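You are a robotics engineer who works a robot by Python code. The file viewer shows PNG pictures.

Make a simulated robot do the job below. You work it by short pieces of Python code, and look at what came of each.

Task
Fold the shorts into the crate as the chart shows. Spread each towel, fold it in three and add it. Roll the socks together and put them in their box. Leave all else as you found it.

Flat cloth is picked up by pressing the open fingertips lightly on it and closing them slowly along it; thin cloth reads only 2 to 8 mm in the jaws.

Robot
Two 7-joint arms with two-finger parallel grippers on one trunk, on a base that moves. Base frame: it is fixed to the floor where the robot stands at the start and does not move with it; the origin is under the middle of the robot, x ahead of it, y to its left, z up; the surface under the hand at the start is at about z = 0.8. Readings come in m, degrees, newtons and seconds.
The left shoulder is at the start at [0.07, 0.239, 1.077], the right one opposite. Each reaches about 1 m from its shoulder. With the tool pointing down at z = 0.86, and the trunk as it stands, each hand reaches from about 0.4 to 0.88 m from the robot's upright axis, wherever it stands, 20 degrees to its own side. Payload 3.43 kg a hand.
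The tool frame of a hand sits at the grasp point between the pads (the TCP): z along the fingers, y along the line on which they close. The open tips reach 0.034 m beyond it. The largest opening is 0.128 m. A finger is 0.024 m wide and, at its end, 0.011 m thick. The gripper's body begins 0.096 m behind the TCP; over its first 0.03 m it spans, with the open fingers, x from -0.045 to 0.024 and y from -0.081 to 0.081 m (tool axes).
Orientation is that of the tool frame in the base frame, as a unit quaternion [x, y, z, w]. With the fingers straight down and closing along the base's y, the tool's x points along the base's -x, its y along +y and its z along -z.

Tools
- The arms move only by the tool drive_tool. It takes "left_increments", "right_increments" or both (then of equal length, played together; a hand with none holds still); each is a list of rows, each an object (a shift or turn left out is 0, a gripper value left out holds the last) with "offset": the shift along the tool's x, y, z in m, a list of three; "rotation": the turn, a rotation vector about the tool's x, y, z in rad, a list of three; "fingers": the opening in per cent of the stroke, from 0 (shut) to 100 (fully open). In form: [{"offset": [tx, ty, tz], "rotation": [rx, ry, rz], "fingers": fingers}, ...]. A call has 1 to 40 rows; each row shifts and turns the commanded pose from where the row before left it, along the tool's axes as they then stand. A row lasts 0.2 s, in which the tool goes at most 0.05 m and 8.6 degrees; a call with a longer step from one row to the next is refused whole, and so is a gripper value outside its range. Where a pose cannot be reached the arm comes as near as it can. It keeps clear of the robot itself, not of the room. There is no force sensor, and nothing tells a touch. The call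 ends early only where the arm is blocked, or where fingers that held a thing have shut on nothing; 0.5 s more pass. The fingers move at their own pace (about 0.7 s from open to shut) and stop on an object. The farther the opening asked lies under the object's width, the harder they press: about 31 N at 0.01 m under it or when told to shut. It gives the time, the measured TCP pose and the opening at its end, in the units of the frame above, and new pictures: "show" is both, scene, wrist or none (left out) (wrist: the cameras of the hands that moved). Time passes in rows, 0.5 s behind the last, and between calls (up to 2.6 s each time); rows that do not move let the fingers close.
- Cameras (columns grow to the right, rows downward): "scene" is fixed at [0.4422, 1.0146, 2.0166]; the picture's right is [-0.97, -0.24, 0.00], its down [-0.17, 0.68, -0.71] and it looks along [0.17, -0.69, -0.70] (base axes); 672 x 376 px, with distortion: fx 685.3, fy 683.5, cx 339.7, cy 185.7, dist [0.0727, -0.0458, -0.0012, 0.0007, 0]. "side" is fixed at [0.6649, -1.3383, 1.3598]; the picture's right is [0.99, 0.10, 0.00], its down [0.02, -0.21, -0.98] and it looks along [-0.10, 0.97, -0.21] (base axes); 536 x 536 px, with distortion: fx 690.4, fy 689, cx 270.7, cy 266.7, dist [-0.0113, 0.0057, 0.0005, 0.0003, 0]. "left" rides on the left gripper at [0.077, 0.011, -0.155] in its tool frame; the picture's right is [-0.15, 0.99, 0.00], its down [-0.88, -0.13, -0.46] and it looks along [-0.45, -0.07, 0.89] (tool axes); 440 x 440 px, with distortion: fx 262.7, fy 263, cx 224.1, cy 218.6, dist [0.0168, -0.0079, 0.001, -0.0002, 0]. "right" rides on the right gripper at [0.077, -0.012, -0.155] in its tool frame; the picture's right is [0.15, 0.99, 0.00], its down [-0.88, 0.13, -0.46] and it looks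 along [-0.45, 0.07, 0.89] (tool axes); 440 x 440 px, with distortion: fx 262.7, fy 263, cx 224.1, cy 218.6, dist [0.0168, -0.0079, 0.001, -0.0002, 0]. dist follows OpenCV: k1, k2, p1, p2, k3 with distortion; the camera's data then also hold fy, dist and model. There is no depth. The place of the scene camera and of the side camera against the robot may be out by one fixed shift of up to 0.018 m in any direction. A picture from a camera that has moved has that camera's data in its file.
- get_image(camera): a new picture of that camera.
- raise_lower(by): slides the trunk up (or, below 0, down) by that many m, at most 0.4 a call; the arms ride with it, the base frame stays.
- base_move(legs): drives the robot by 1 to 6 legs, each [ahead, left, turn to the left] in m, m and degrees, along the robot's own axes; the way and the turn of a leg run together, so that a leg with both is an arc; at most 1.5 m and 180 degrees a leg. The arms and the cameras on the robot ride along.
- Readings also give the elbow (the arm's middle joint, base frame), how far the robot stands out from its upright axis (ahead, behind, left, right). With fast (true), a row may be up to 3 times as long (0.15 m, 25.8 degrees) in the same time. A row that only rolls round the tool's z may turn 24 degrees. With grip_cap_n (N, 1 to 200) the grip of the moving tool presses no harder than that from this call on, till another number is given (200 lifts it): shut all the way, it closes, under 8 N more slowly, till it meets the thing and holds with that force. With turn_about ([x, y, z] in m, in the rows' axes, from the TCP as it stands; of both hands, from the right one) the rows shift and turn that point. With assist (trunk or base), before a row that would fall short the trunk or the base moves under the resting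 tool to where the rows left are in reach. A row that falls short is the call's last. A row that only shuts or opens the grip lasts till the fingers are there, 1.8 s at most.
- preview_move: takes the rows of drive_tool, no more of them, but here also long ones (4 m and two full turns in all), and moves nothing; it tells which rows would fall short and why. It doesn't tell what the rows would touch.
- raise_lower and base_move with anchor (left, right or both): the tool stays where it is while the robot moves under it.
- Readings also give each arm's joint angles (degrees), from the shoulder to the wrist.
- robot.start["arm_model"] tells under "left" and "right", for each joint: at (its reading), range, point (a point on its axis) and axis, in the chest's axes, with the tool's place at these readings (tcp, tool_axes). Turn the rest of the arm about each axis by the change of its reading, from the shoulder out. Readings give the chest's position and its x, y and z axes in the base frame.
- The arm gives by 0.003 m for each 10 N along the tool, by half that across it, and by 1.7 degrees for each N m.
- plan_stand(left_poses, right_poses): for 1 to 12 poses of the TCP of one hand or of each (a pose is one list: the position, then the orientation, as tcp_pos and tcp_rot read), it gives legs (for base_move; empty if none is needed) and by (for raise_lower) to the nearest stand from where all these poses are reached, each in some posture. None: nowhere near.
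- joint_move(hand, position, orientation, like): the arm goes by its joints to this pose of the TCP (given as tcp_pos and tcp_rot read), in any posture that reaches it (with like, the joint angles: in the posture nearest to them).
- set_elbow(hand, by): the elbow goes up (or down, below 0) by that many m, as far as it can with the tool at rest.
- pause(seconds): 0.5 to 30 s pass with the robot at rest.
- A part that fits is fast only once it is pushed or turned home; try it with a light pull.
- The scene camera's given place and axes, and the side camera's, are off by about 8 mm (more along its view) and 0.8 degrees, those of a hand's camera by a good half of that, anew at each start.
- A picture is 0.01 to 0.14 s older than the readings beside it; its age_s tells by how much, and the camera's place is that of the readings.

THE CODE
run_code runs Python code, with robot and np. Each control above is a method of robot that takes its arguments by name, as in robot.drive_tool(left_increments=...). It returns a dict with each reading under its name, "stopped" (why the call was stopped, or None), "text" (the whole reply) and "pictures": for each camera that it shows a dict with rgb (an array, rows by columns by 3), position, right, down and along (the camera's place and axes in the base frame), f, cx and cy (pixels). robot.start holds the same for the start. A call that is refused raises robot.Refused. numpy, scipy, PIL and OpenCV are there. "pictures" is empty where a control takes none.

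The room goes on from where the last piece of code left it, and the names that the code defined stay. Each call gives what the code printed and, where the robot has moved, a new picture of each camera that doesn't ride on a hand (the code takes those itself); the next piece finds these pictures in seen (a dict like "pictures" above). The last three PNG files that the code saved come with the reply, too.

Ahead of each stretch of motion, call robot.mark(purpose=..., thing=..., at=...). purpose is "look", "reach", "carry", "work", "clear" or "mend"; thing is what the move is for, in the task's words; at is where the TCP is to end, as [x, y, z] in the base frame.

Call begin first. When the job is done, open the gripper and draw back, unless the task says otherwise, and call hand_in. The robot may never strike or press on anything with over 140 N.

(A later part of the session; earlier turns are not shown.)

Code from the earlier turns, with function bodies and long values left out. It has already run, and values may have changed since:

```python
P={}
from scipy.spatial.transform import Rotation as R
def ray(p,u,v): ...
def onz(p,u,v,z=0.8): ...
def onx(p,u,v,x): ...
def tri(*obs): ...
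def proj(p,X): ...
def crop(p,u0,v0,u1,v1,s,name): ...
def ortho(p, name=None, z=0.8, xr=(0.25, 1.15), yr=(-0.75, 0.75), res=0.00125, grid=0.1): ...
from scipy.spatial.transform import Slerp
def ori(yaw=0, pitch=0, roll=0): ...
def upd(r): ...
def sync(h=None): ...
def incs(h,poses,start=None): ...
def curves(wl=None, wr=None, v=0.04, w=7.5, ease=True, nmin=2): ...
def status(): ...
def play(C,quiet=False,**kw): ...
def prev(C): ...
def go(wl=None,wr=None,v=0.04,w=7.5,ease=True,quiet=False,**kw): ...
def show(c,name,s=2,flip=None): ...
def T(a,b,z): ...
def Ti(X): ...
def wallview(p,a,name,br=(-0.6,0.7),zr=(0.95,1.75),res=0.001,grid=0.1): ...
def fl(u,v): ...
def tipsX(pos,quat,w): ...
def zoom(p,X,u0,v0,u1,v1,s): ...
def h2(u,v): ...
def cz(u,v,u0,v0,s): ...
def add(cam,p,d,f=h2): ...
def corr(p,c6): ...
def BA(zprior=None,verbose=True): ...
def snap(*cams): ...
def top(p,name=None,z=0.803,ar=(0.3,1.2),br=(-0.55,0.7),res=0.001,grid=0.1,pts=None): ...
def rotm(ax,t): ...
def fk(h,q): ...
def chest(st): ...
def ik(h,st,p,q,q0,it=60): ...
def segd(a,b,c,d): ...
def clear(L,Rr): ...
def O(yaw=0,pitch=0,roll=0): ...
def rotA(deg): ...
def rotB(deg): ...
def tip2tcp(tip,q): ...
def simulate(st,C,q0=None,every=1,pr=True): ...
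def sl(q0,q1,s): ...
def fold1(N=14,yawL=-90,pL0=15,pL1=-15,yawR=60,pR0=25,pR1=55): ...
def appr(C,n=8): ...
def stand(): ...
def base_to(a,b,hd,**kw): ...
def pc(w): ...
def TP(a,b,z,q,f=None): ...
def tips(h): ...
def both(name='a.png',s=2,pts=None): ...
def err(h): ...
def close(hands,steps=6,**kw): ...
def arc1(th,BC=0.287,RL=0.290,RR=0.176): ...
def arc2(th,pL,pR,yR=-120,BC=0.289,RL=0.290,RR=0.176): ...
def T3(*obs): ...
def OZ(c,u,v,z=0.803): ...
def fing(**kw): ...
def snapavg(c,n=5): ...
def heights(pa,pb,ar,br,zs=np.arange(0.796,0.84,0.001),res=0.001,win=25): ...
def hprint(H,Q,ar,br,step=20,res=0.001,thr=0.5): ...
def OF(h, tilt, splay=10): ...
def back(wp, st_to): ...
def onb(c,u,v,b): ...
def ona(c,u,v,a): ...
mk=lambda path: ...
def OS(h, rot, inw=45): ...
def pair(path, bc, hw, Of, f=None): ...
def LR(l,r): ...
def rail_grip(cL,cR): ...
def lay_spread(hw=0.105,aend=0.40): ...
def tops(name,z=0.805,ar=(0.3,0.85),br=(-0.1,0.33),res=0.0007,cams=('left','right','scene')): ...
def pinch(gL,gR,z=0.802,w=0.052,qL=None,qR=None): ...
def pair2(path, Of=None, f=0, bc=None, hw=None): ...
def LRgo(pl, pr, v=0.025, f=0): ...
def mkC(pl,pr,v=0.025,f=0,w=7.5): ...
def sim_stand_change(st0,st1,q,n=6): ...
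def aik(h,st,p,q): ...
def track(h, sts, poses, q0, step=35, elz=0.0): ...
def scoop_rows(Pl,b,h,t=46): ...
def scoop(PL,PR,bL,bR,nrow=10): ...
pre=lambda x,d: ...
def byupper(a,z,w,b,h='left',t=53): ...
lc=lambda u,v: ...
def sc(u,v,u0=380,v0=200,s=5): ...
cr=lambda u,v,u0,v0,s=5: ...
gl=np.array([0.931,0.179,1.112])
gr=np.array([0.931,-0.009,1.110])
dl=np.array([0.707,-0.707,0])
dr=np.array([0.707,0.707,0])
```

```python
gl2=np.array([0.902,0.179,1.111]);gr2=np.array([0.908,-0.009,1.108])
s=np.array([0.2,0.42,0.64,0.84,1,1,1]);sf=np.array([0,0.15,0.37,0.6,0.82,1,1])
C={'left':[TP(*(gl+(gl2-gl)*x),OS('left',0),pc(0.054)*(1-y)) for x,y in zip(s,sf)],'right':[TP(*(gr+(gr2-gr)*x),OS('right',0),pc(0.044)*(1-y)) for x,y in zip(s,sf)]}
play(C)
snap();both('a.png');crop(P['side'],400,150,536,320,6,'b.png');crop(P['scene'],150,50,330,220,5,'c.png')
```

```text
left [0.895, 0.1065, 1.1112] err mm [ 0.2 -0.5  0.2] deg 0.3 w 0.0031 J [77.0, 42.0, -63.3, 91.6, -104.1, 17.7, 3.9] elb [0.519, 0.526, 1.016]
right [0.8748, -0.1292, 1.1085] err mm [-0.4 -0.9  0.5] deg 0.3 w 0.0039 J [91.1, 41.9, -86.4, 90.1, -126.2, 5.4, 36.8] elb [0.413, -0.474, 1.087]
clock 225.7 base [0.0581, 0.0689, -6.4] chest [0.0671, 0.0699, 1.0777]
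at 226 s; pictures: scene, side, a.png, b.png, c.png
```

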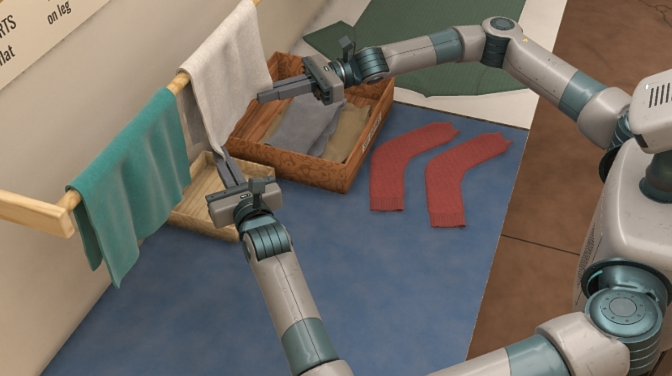

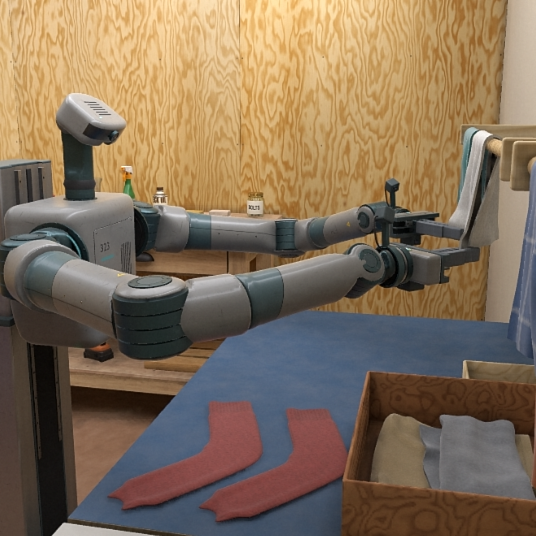

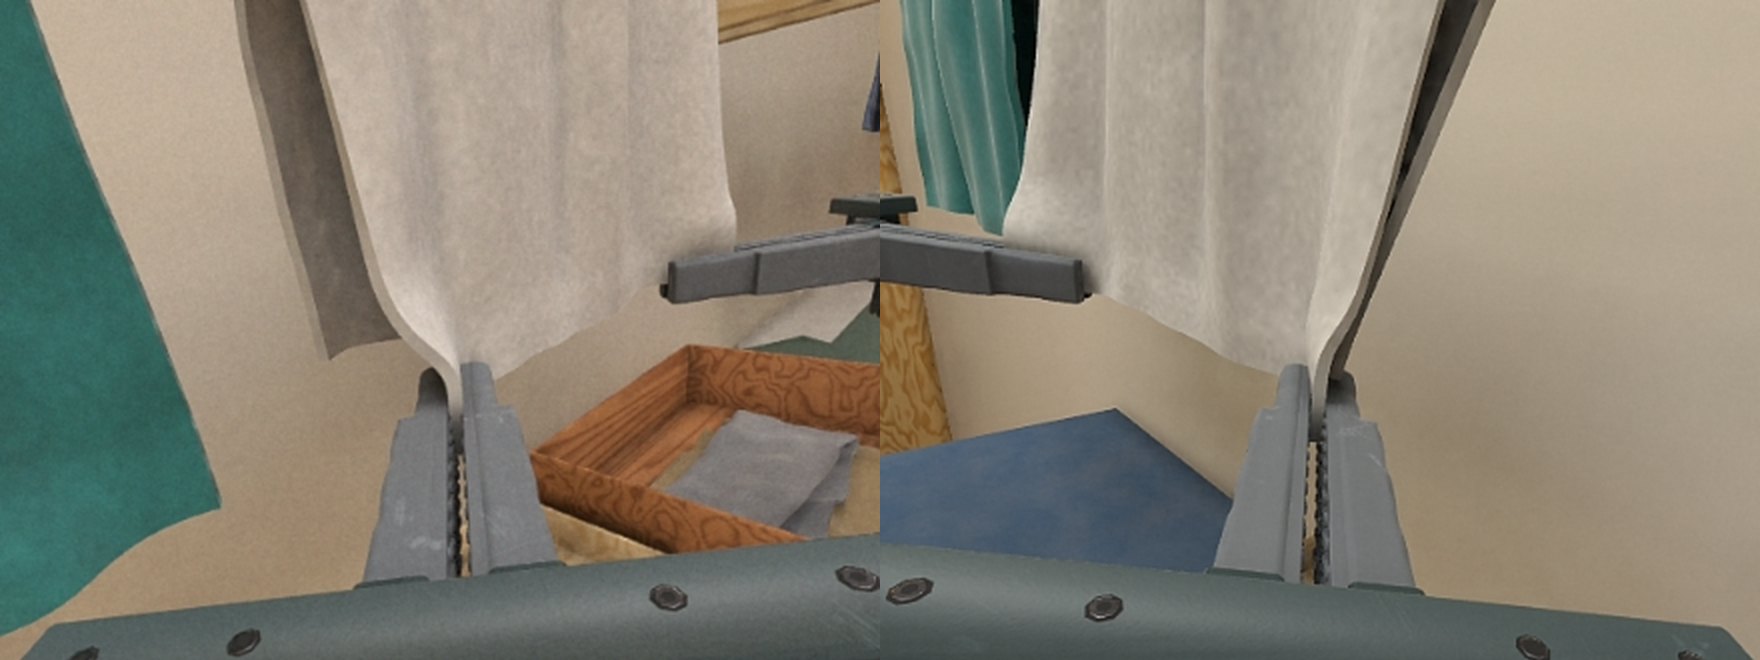

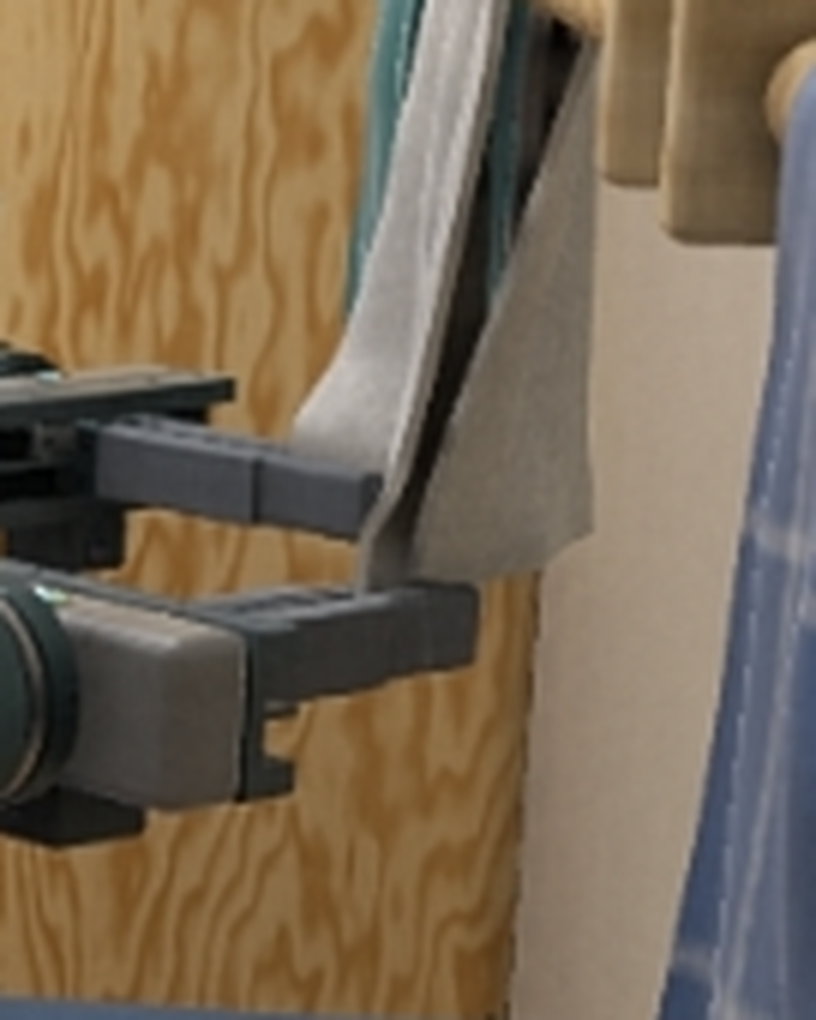

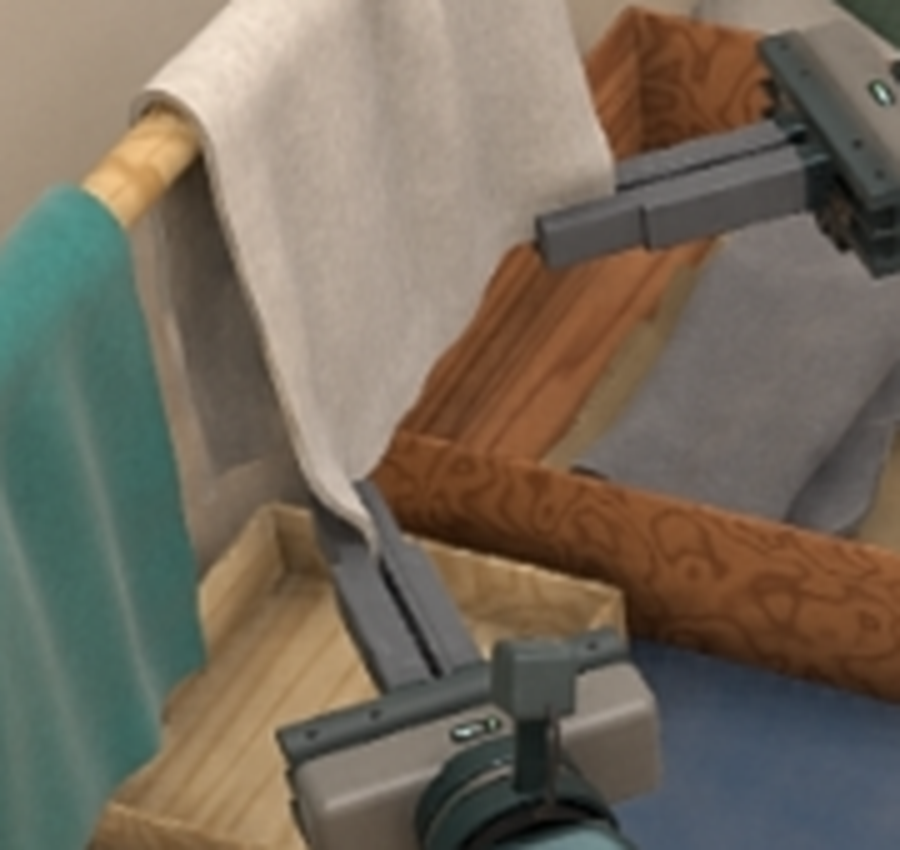

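```python
BC=0.085
robot.mark(purpose='carry',thing='white towel',at=[float(x) for x in T(0.42,0.235,0.86)])
L,Rr=pair([(0.88,1.104,3)],BC,0.094,OS,0)
go(L,Rr,v=0.012)
snap();both('a.png');crop(P['side'],400,150,536,320,6,'b.png')
```

```text
left [0.8726, 0.1089, 1.1055] err mm [-0.3 -0.5  0.2] deg 0.4 w 0.0031 J [74.9, 43.6, -61.0, 96.7, -110.9, 21.4, 13.0] elb [0.511, 0.537, 1.01]
right [0.8467, -0.1252, 1.1047] err mm [-0.7  0.1 -0.6] deg 0.1 w 0.0031 J [89.3, 44.4, -83.4, 96.4, -129.7, 10.3, 41.6] elb [0.399, -0.488, 1.08]
clock 227.3 base [0.0581, 0.0689, -6.4] chest [0.067, 0.0699, 1.0804]
at 228 s; pictures: scene, side, a.png, b.png
```

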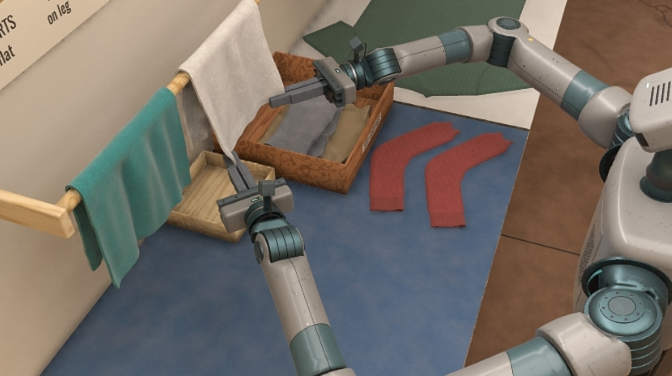

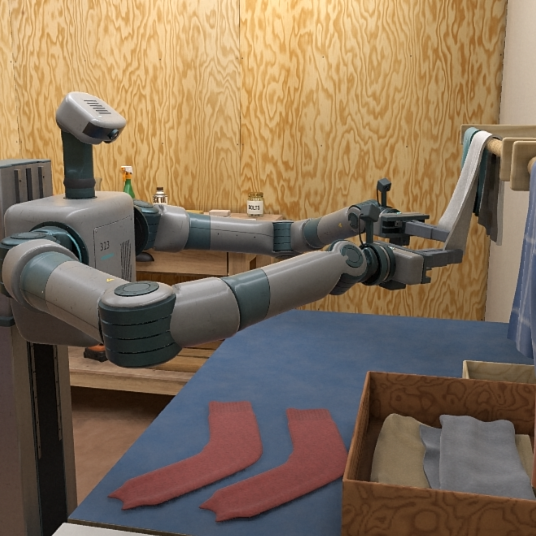

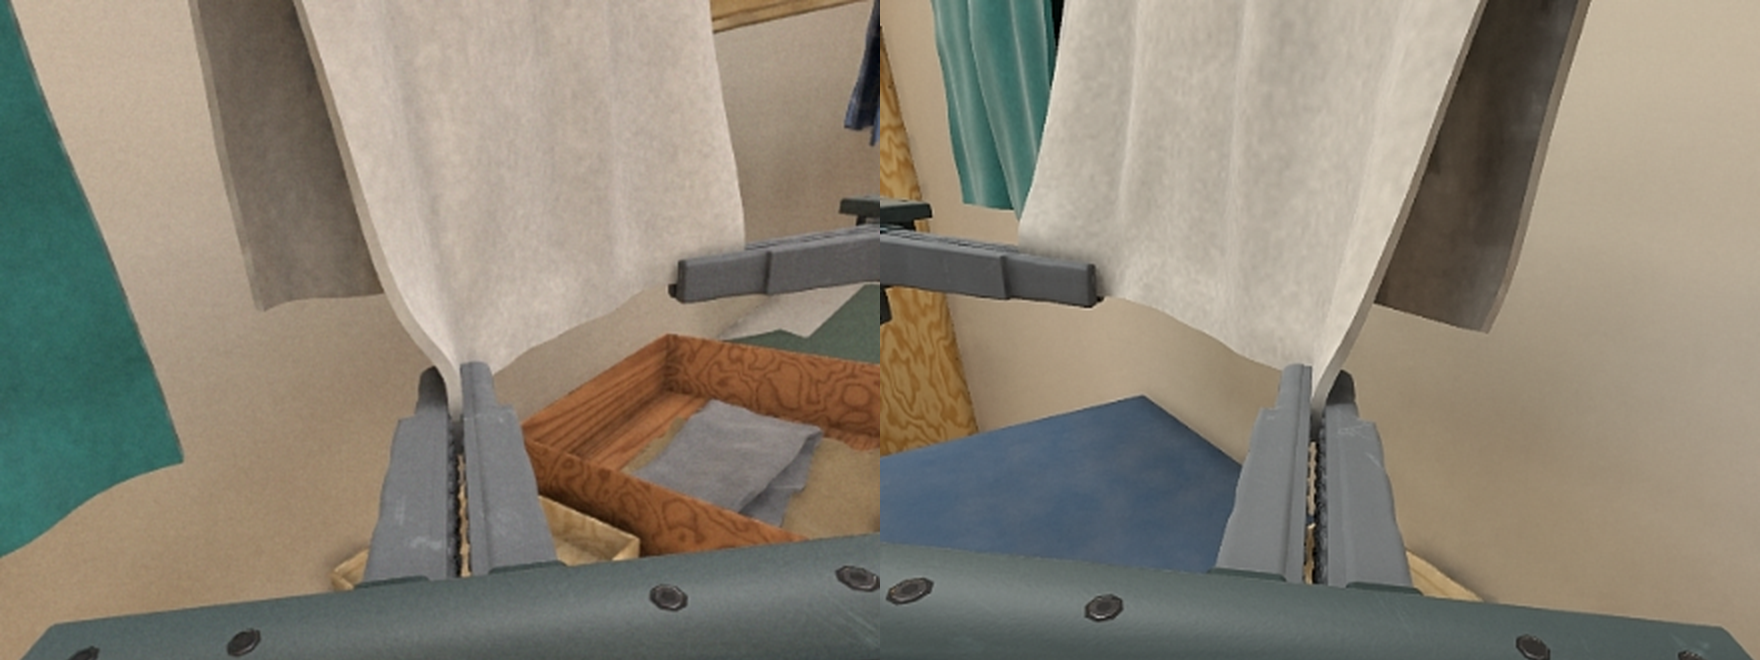

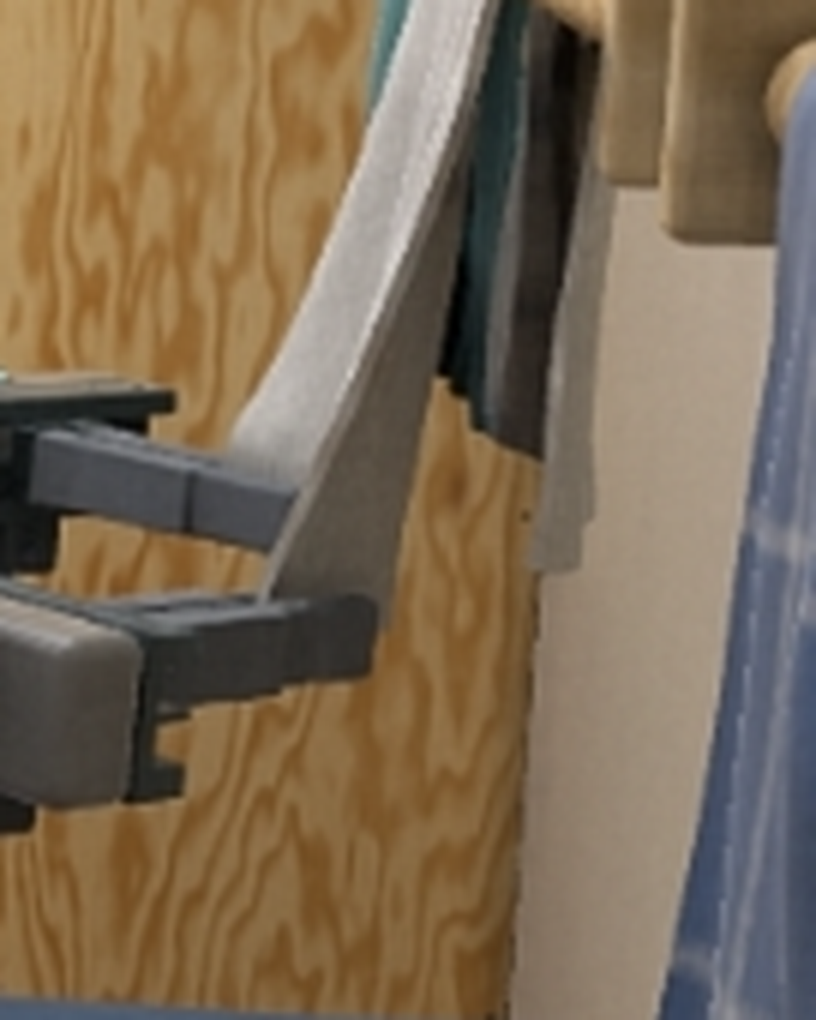

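```python
L,Rr=pair([(0.83,1.135,12),(0.77,1.195,24),(0.70,1.28,42),(0.62,1.33,58),(0.55,1.33,68)],BC-0.004,0.096,OS,0)
C=curves(L,Rr,v=0.03);r=prev(C)
if 'every row' in r['text']:
    play(C);snap();both('a.png')
```

```text
15 rows: every row is in reach
left [0.5594, 0.1402, 1.3522] err mm [-0.1 -1.2 -0.1] deg 0.3 w 0.0031 J [117.9, 41.9, -53.9, 98.1, -58.9, 87.3, 68.6] elb [0.476, 0.532, 1.252]
right [0.5328, -0.0966, 1.3516] err mm [-0.8  0.6 -0.7] deg 0.2 w 0.0028 J [135.8, 45.7, -82.3, 98.1, -45.5, 72.6, 58.2] elb [0.292, -0.483, 1.312]
clock 234.4 base [0.0581, 0.0689, -6.4] chest [0.0658, 0.0699, 1.0777]
at 235 s; pictures: scene, side, a.png
```

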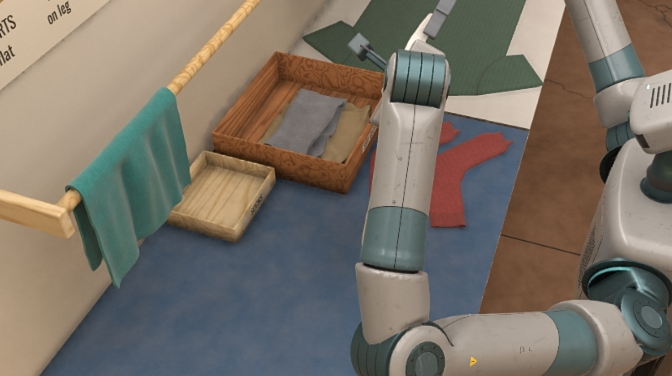

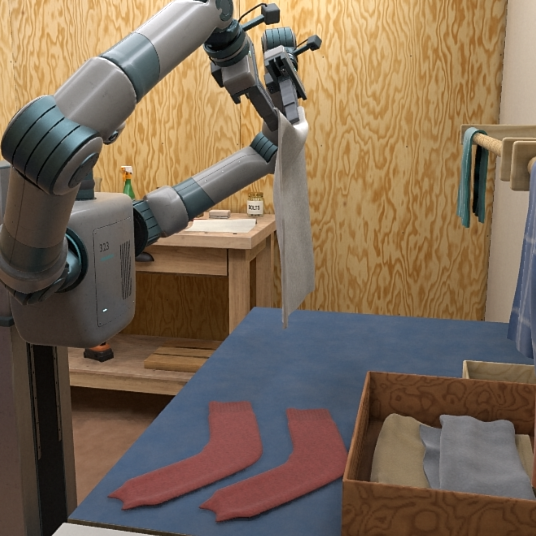

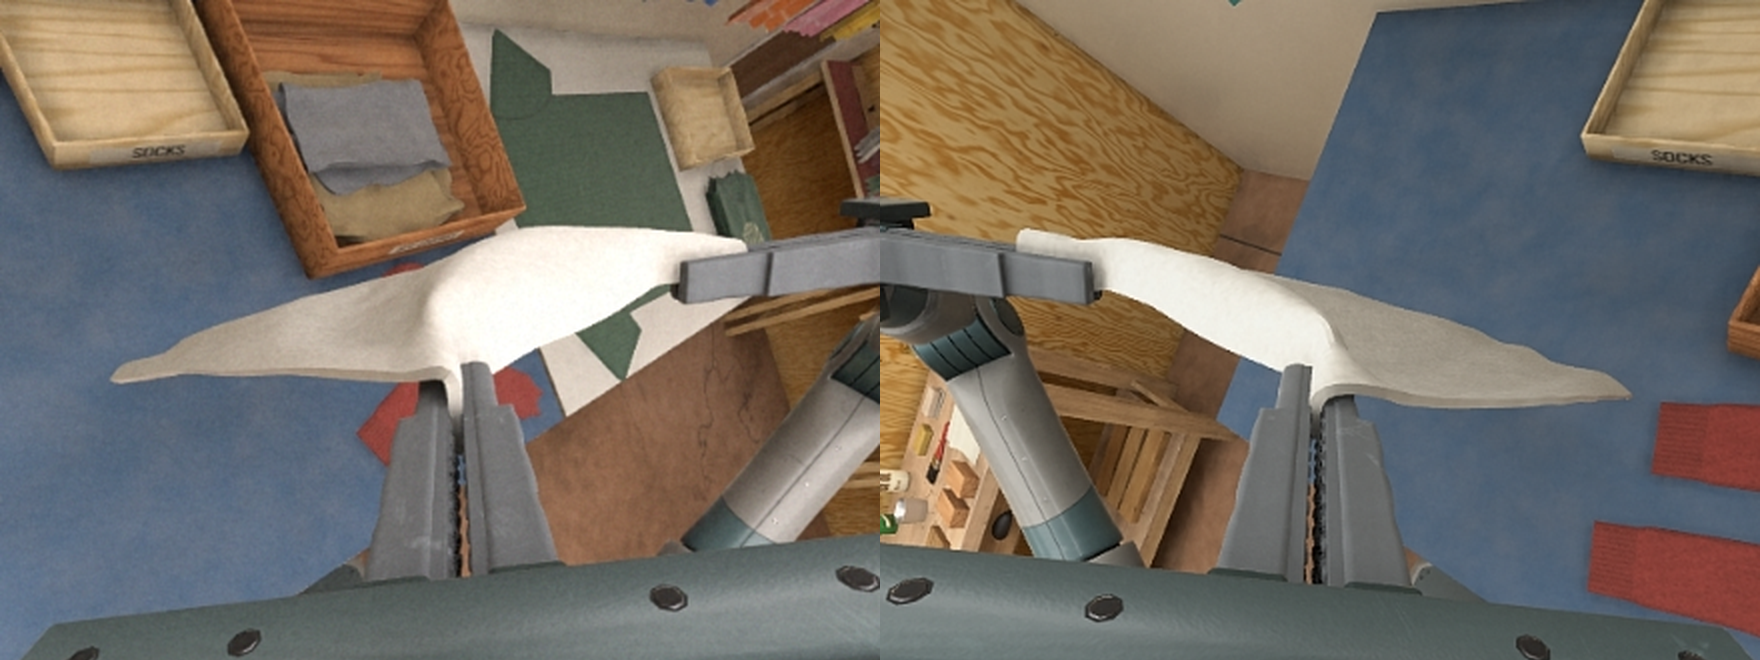

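```python
print('R bottom',T3((P['side'],285.5,329),(P['right'],*h2(1630-880,397))))
print('L bottom',T3((P['side'],313.5,282),(P['left'],*h2(112,380))))
print(tips('left'),tips('right'))
path=[(0.62,1.28,58),(0.80,1.225,45),(0.785,1.195,46),(0.745,1.165,50),(0.70,1.125,55),(0.62,1.045,66),(0.51,0.932,80),(0.425,0.847,88),(0.40,0.824,90)]
L,Rr=pair(path,0.13,0.096,OS,0)
q=simulate((-0.06,0.13,0,1.077),{'left':L,'right':Rr})
```

```text
R bottom (array([ 0.6049, -0.0543,  0.9639]), [0.0284, 0.0284])
L bottom (array([0.6193, 0.2213, 0.9863]), [0.0315, 0.0315])
[0.5502 0.1757 1.33  ] [ 0.5493 -0.0145  1.3293]
0  l e0.000 [107  35 -57  80 -73  81  43] el[0.35 0.59 1.2 ] r e0.000 [122  39 -85  80 -55  67  35] el[ 0.3  -0.35  1.27] clr 0.190
1  l e0.000 [101  23 -57  52 -80  71  11] el[0.4  0.51 1.17] r e0.000 [110  26 -82  52 -59  60   7] el[ 0.38 -0.27  1.22] clr 0.190
2  l e0.000 [ 98  27 -58  60 -81  69  15] el[0.4  0.54 1.15] r e0.000 [108  30 -83  60 -60  57  11] el[ 0.37 -0.3   1.2 ] clr 0.190
3  l e0.000 [ 95  32 -58  72 -81  69  24] el[0.38 0.57 1.13] r e0.000 [108  35 -85  72 -61  55  19] el[ 0.36 -0.33  1.2 ] clr 0.190
4  l e0.000 [ 92  36 -59  83 -80  68  32] el[0.37 0.6  1.11] r e0.000 [108  40 -88  83 -62  53  26] el[ 0.34 -0.36  1.19] clr 0.190
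5  l e0.000 [ 85  43 -60  98 -78  68  45] el[0.34 0.64 1.07] r e0.000 [106  47 -91  98 -62  51  37] el[ 0.31 -0.4   1.16] clr 0.190
6  l e0.000 [ 75  51 -63 115 -77  64  56] el[0.29 0.68 1.02] r e0.000 [101  53 -98 115 -64  46  48] el[ 0.28 -0.43  1.13] clr 0.190
7  l e0.000 [ 66  56 -67 126 -81  58  62] el[0.25 0.71 0.98] r e0.000 [  95   57 -104  126  -71   40   56] el[ 0.26 -0.45  1.09] clr 0.190
8  l e0.000 [ 64  57 -68 128 -82  57  63] el[0.24 0.71 0.98] r e0.000 [  93   58 -106  128  -74   38   58] el[ 0.26 -0.46  1.08] clr 0.190
at 235 s; pictures: none, as the robot has not moved
```

```python
snap();both('a.png');crop(P['side'],220,90,380,350,4,'b.png')
print(proj(P['side'],np.array([T(0.56,-0.055,0.93),T(0.56,0.22,0.93),T(0.549,-0.0145,1.329)])))
```

```text
[[276.69972671 342.37685737]
 [300.81434334 303.28720862]
 [275.87550949 124.82551119]]
at 238 s; pictures: a.png, b.png
```

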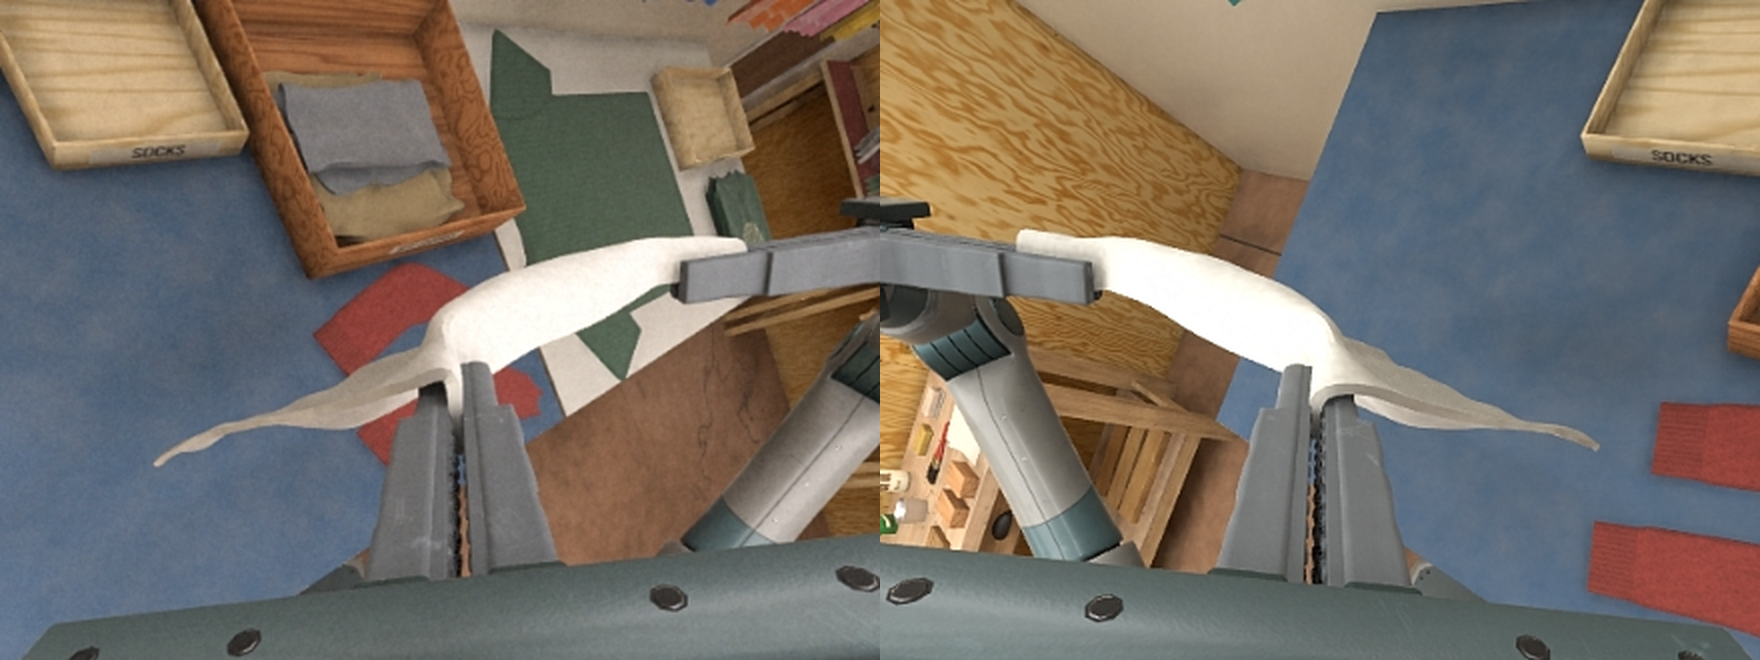

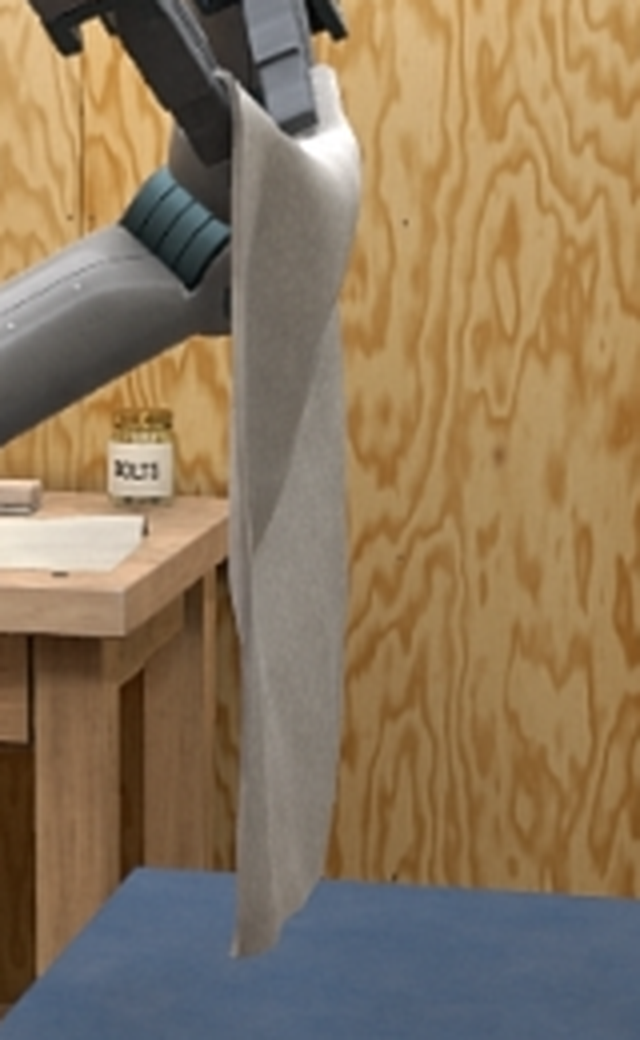

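```python
base_to(-0.06,0.13,0)
BT=0.13
L,Rr=pair([(0.62,1.28,58),(0.81,1.197,45)],BT,0.096,OS,0)
C=curves(L,Rr,v=0.032);r=prev(C)
if 'every row' in r['text']:
    play(C)
```

```text
stopped None stand [-0.053  0.133 -0.3    1.078]
14 rows: every row is in reach
left [0.8154, 0.1626, 1.2139] err mm [ 0.  -0.3 -0.1] deg 0.3 w 0.0031 J [98.4, 25.8, -58.0, 57.9, -80.9, 68.0, 13.5] elb [0.464, 0.485, 1.154]
right [0.7894, -0.0753, 1.2142] err mm [-0.   0.4  0.2] deg 0.3 w 0.0028 J [108.4, 28.9, -82.5, 57.7, -60.0, 56.8, 8.7] elb [0.351, -0.327, 1.206]
clock 247.0 base [-0.0387, 0.1381, -6.5] chest [-0.0337, 0.137, 1.0781]
at 247 s; pictures: scene, side
```

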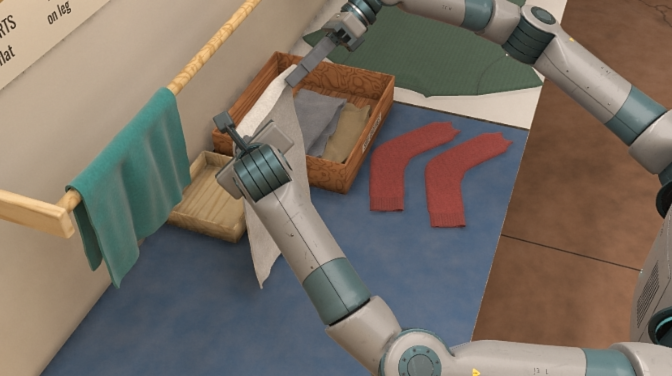

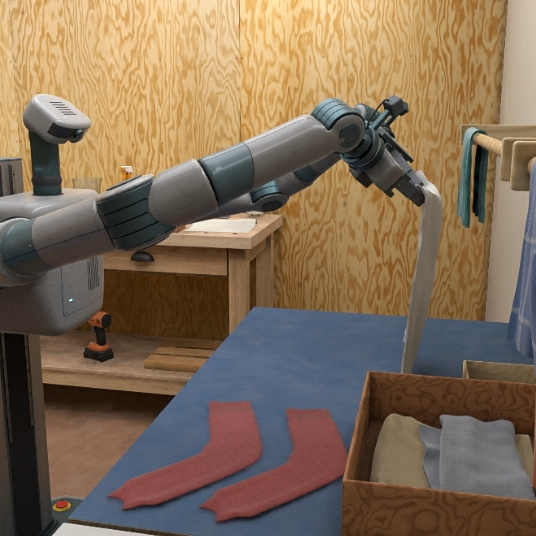

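```python
snap();both('a.png');crop(P['side'],300,150,520,420,4,'b.png')
```

```text
at 249 s; pictures: a.png, b.png
```

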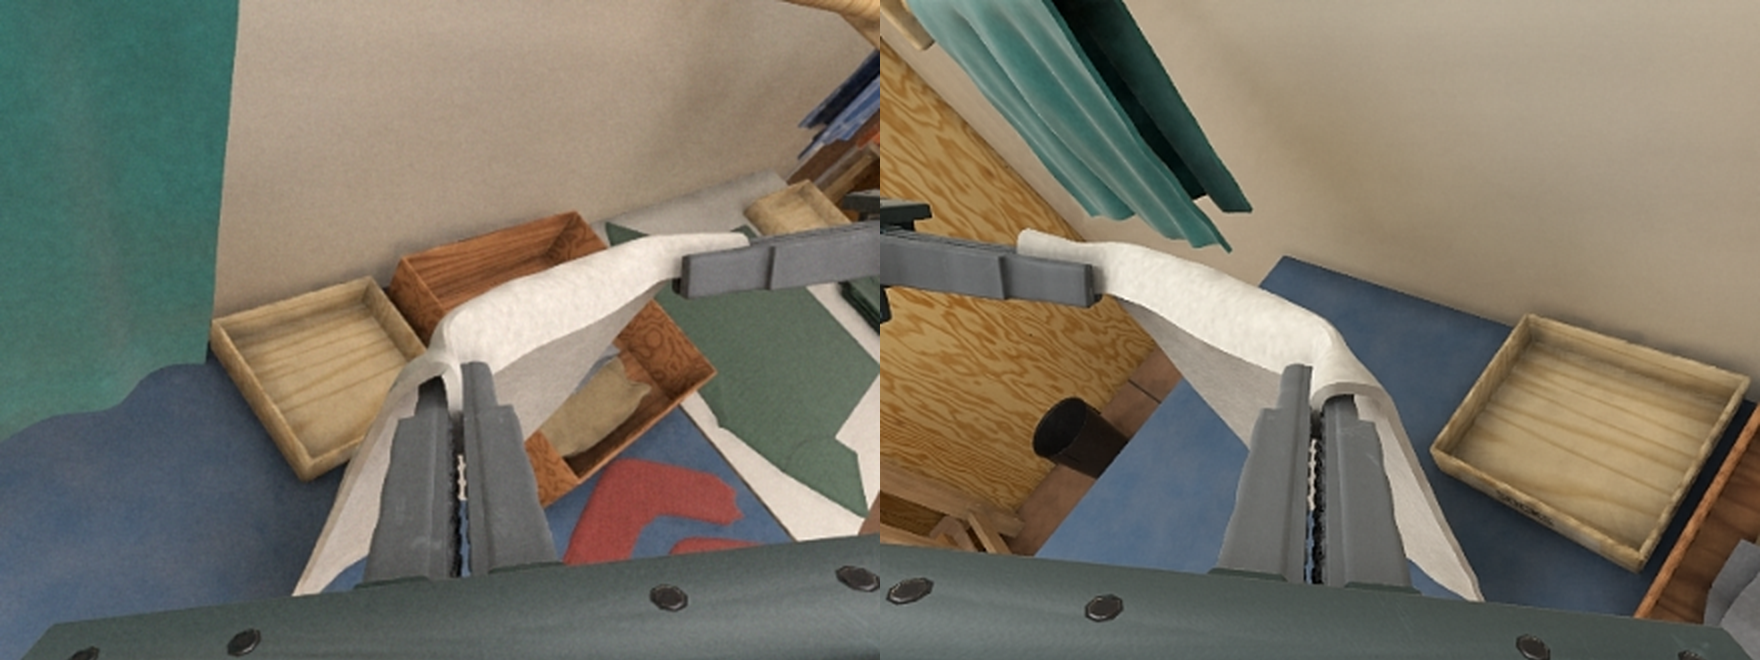

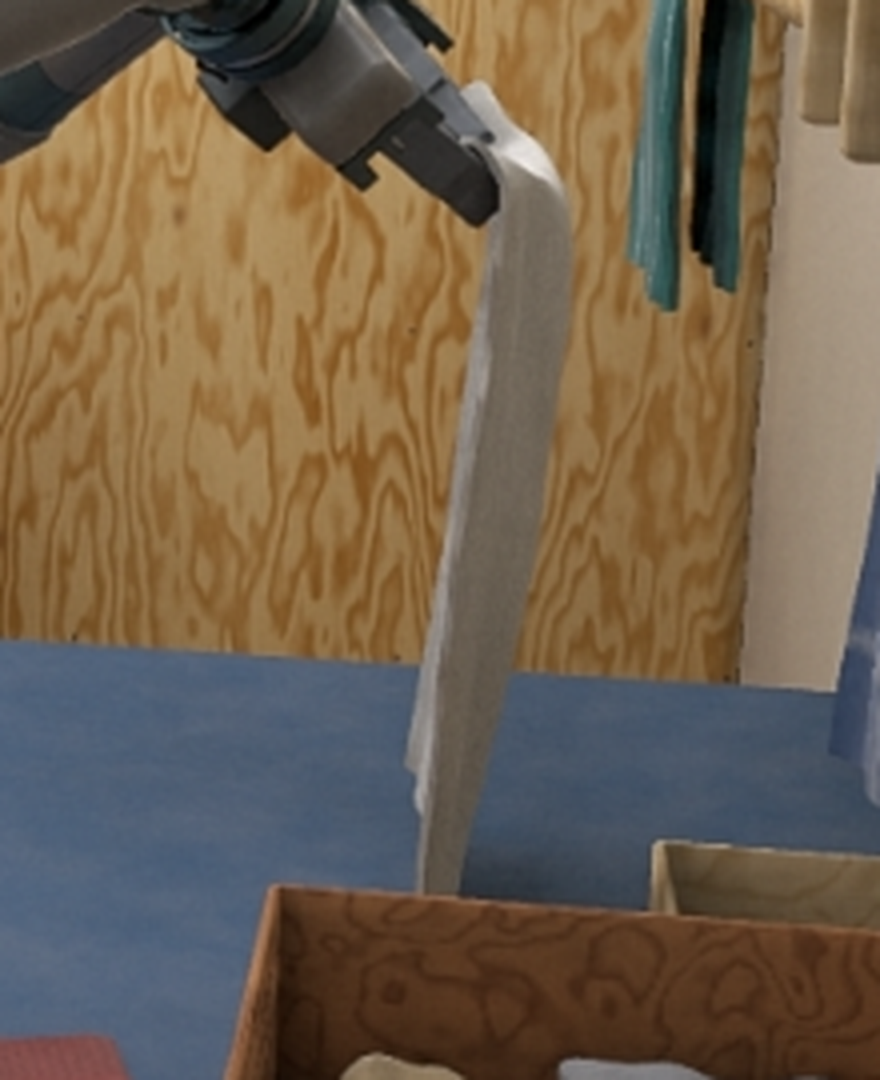

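```python
print('L bottom',T3((P['side'],300+410/4,150+768/4),(P['scene'],262,288)))
L,Rr=pair([(0.79,1.178,46),(0.755,1.152,50),(0.71,1.115,55),(0.625,1.04,66),(0.51,0.93,80),(0.425,0.847,88),(0.40,0.824,90)],BT,0.097,OS,0)
C=curves(L,Rr,v=0.03);r=prev(C)
if 'every row' in r['text']:
    robot.mark(purpose='work',thing='white towel',at=[float(x) for x in L[-1][0]])
    play(C);snap();both('a.png');tops('b.png',ar=(0.3,0.9),br=(-0.08,0.34),res=0.0008)
```

```text
L bottom (array([0.7905, 0.2731, 0.8377]), [0.0027, 0.0027])
19 rows: every row is in reach
left [0.4258, 0.2073, 0.848] err mm [ 1.   0.9 -0. ] deg 0.3 w 0.0031 J [64.9, 58.7, -70.0, 130.6, -83.1, 55.0, 64.1] elb [0.325, 0.69, 0.982]
right [0.4, -0.0345, 0.8485] err mm [ 1.4 -0.2  0.5] deg 0.3 w 0.0028 J [94.4, 59.2, -106.8, 130.2, -74.9, 37.0, 58.5] elb [0.209, -0.485, 1.087]
clock 256.6 base [-0.0387, 0.1381, -6.5] chest [-0.0354, 0.1373, 1.0773]
at 257 s; pictures: scene, side, a.png, b.png
```

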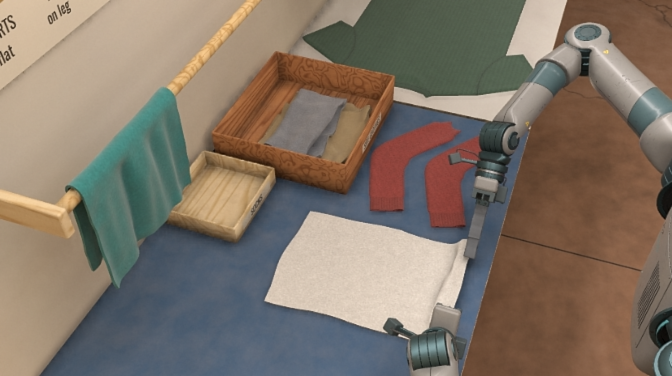

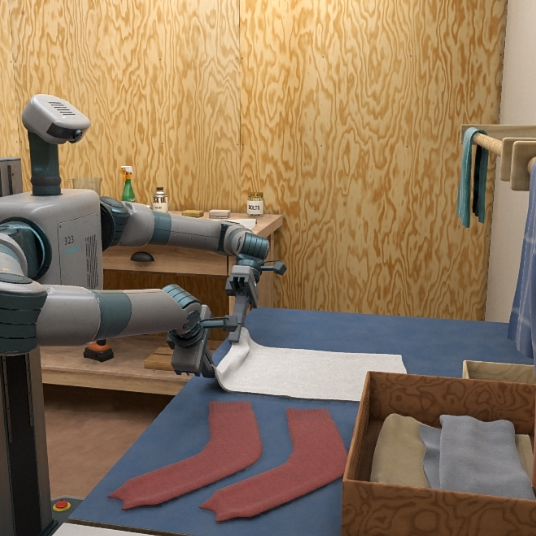

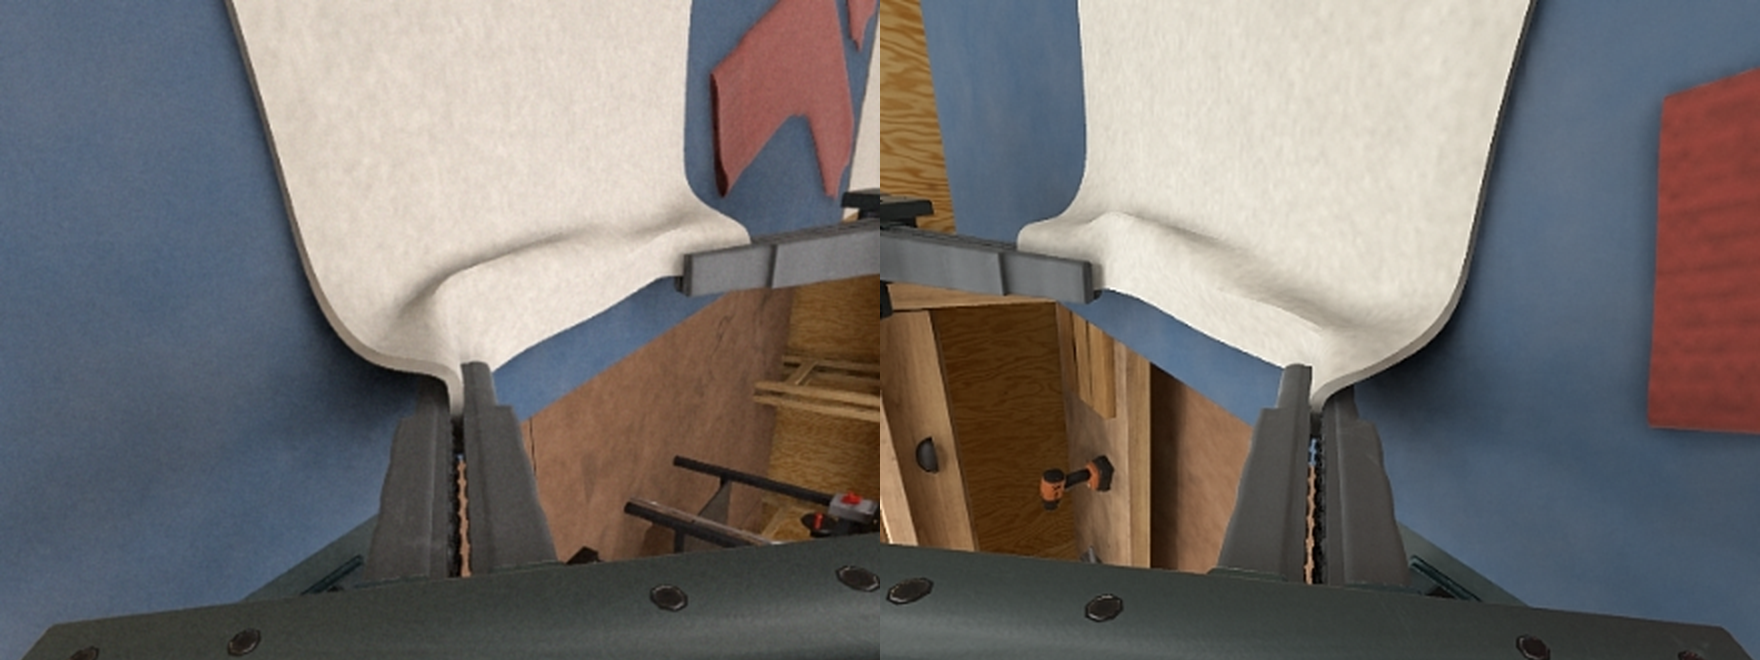

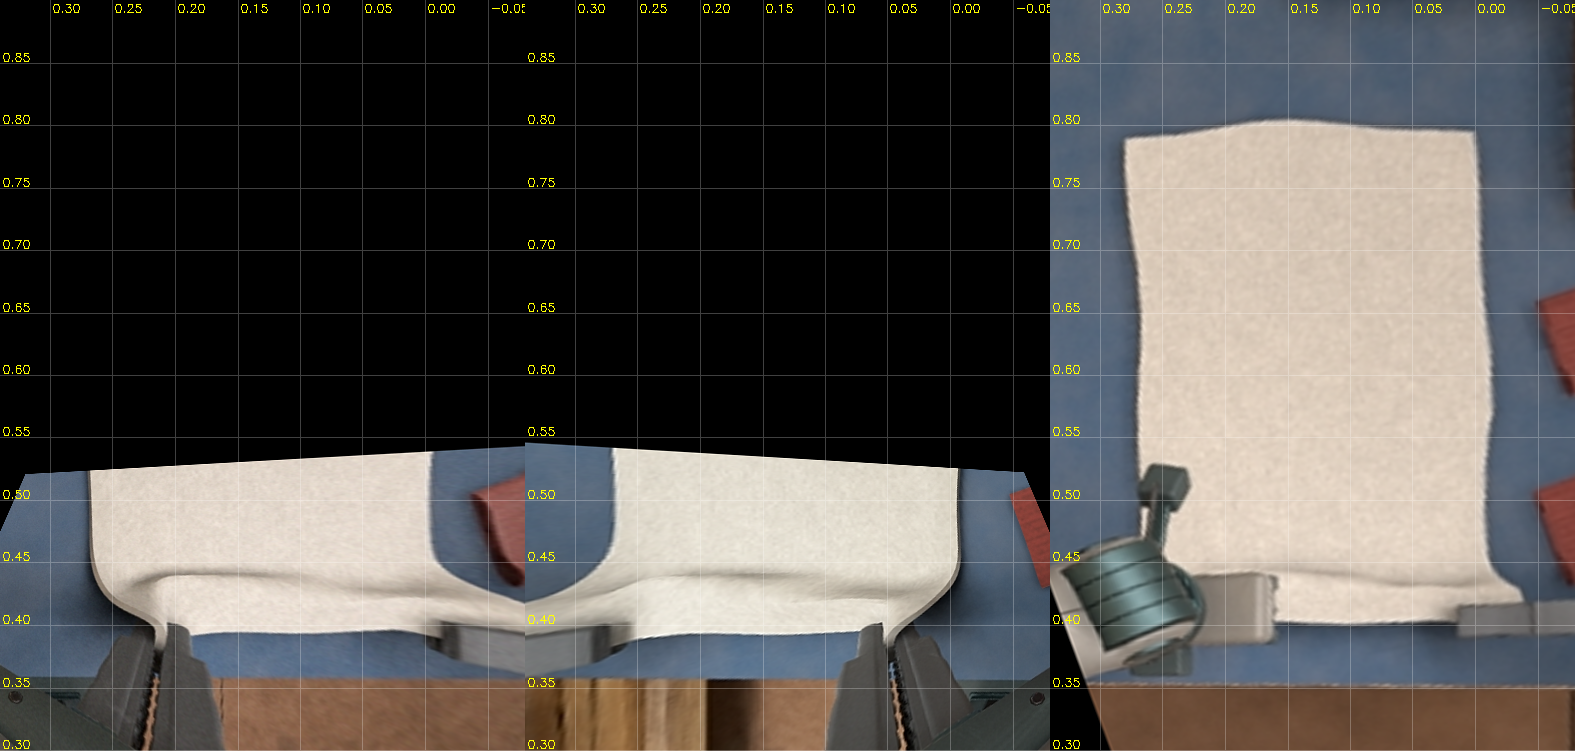

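```python
robot.mark(purpose='clear',thing='white towel',at=[float(x) for x in T(0.515,0.25,0.90)])
L,Rr=pair([(0.393,0.823,90,0.098,0),(0.392,0.823,90,0.101,20),(0.392,0.823,90,0.125,22),(0.392,0.826,90,0.16,22)],BT,0.097,OS,0)
C=curves(L,Rr,v=0.018)
play(C,quiet=True)
robot.mark(purpose='reach',thing='white towel',at=[float(x) for x in T(0.515,0.25,0.836)])
qm=lambda h:Slerp([0,1],R.concatenate([OS(h,90),OF(h,0)]))(0.5)
C=curves([TP(0.44,BT+0.165,0.88,qm('left'),35),TP(0.515,BT+0.12,0.875,OF('left',0),pc(0.052))],[TP(0.44,BT-0.165,0.88,qm('right'),35),TP(0.515,BT-0.12,0.875,OF('right',0),pc(0.052))],v=0.04,w=8.3)
r=prev(C)
if 'every row' in r['text']: play(C)
snap();both('a.png');tops('b.png',ar=(0.3,0.9),br=(-0.08,0.34),res=0.0008)
```

```text
13 rows: every row is in reach
left [0.5411, 0.2002, 0.9088] err mm [1.5 1.4 0.3] deg 0.2 w 0.0515 J [85.0, 36.1, -72.4, 108.8, -86.4, 95.7, -17.2] elb [0.444, 0.553, 1.056]
right [0.5141, -0.0528, 0.9087] err mm [ 1.7 -1.3  0.2] deg 0.3 w 0.0518 J [103.4, 37.4, -98.0, 108.4, -76.3, 77.4, -20.7] elb [0.327, -0.38, 1.157]
clock 261.2 base [-0.0387, 0.1381, -6.5] chest [-0.0341, 0.1371, 1.0774]
at 261 s; pictures: scene, side, a.png, b.png
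```

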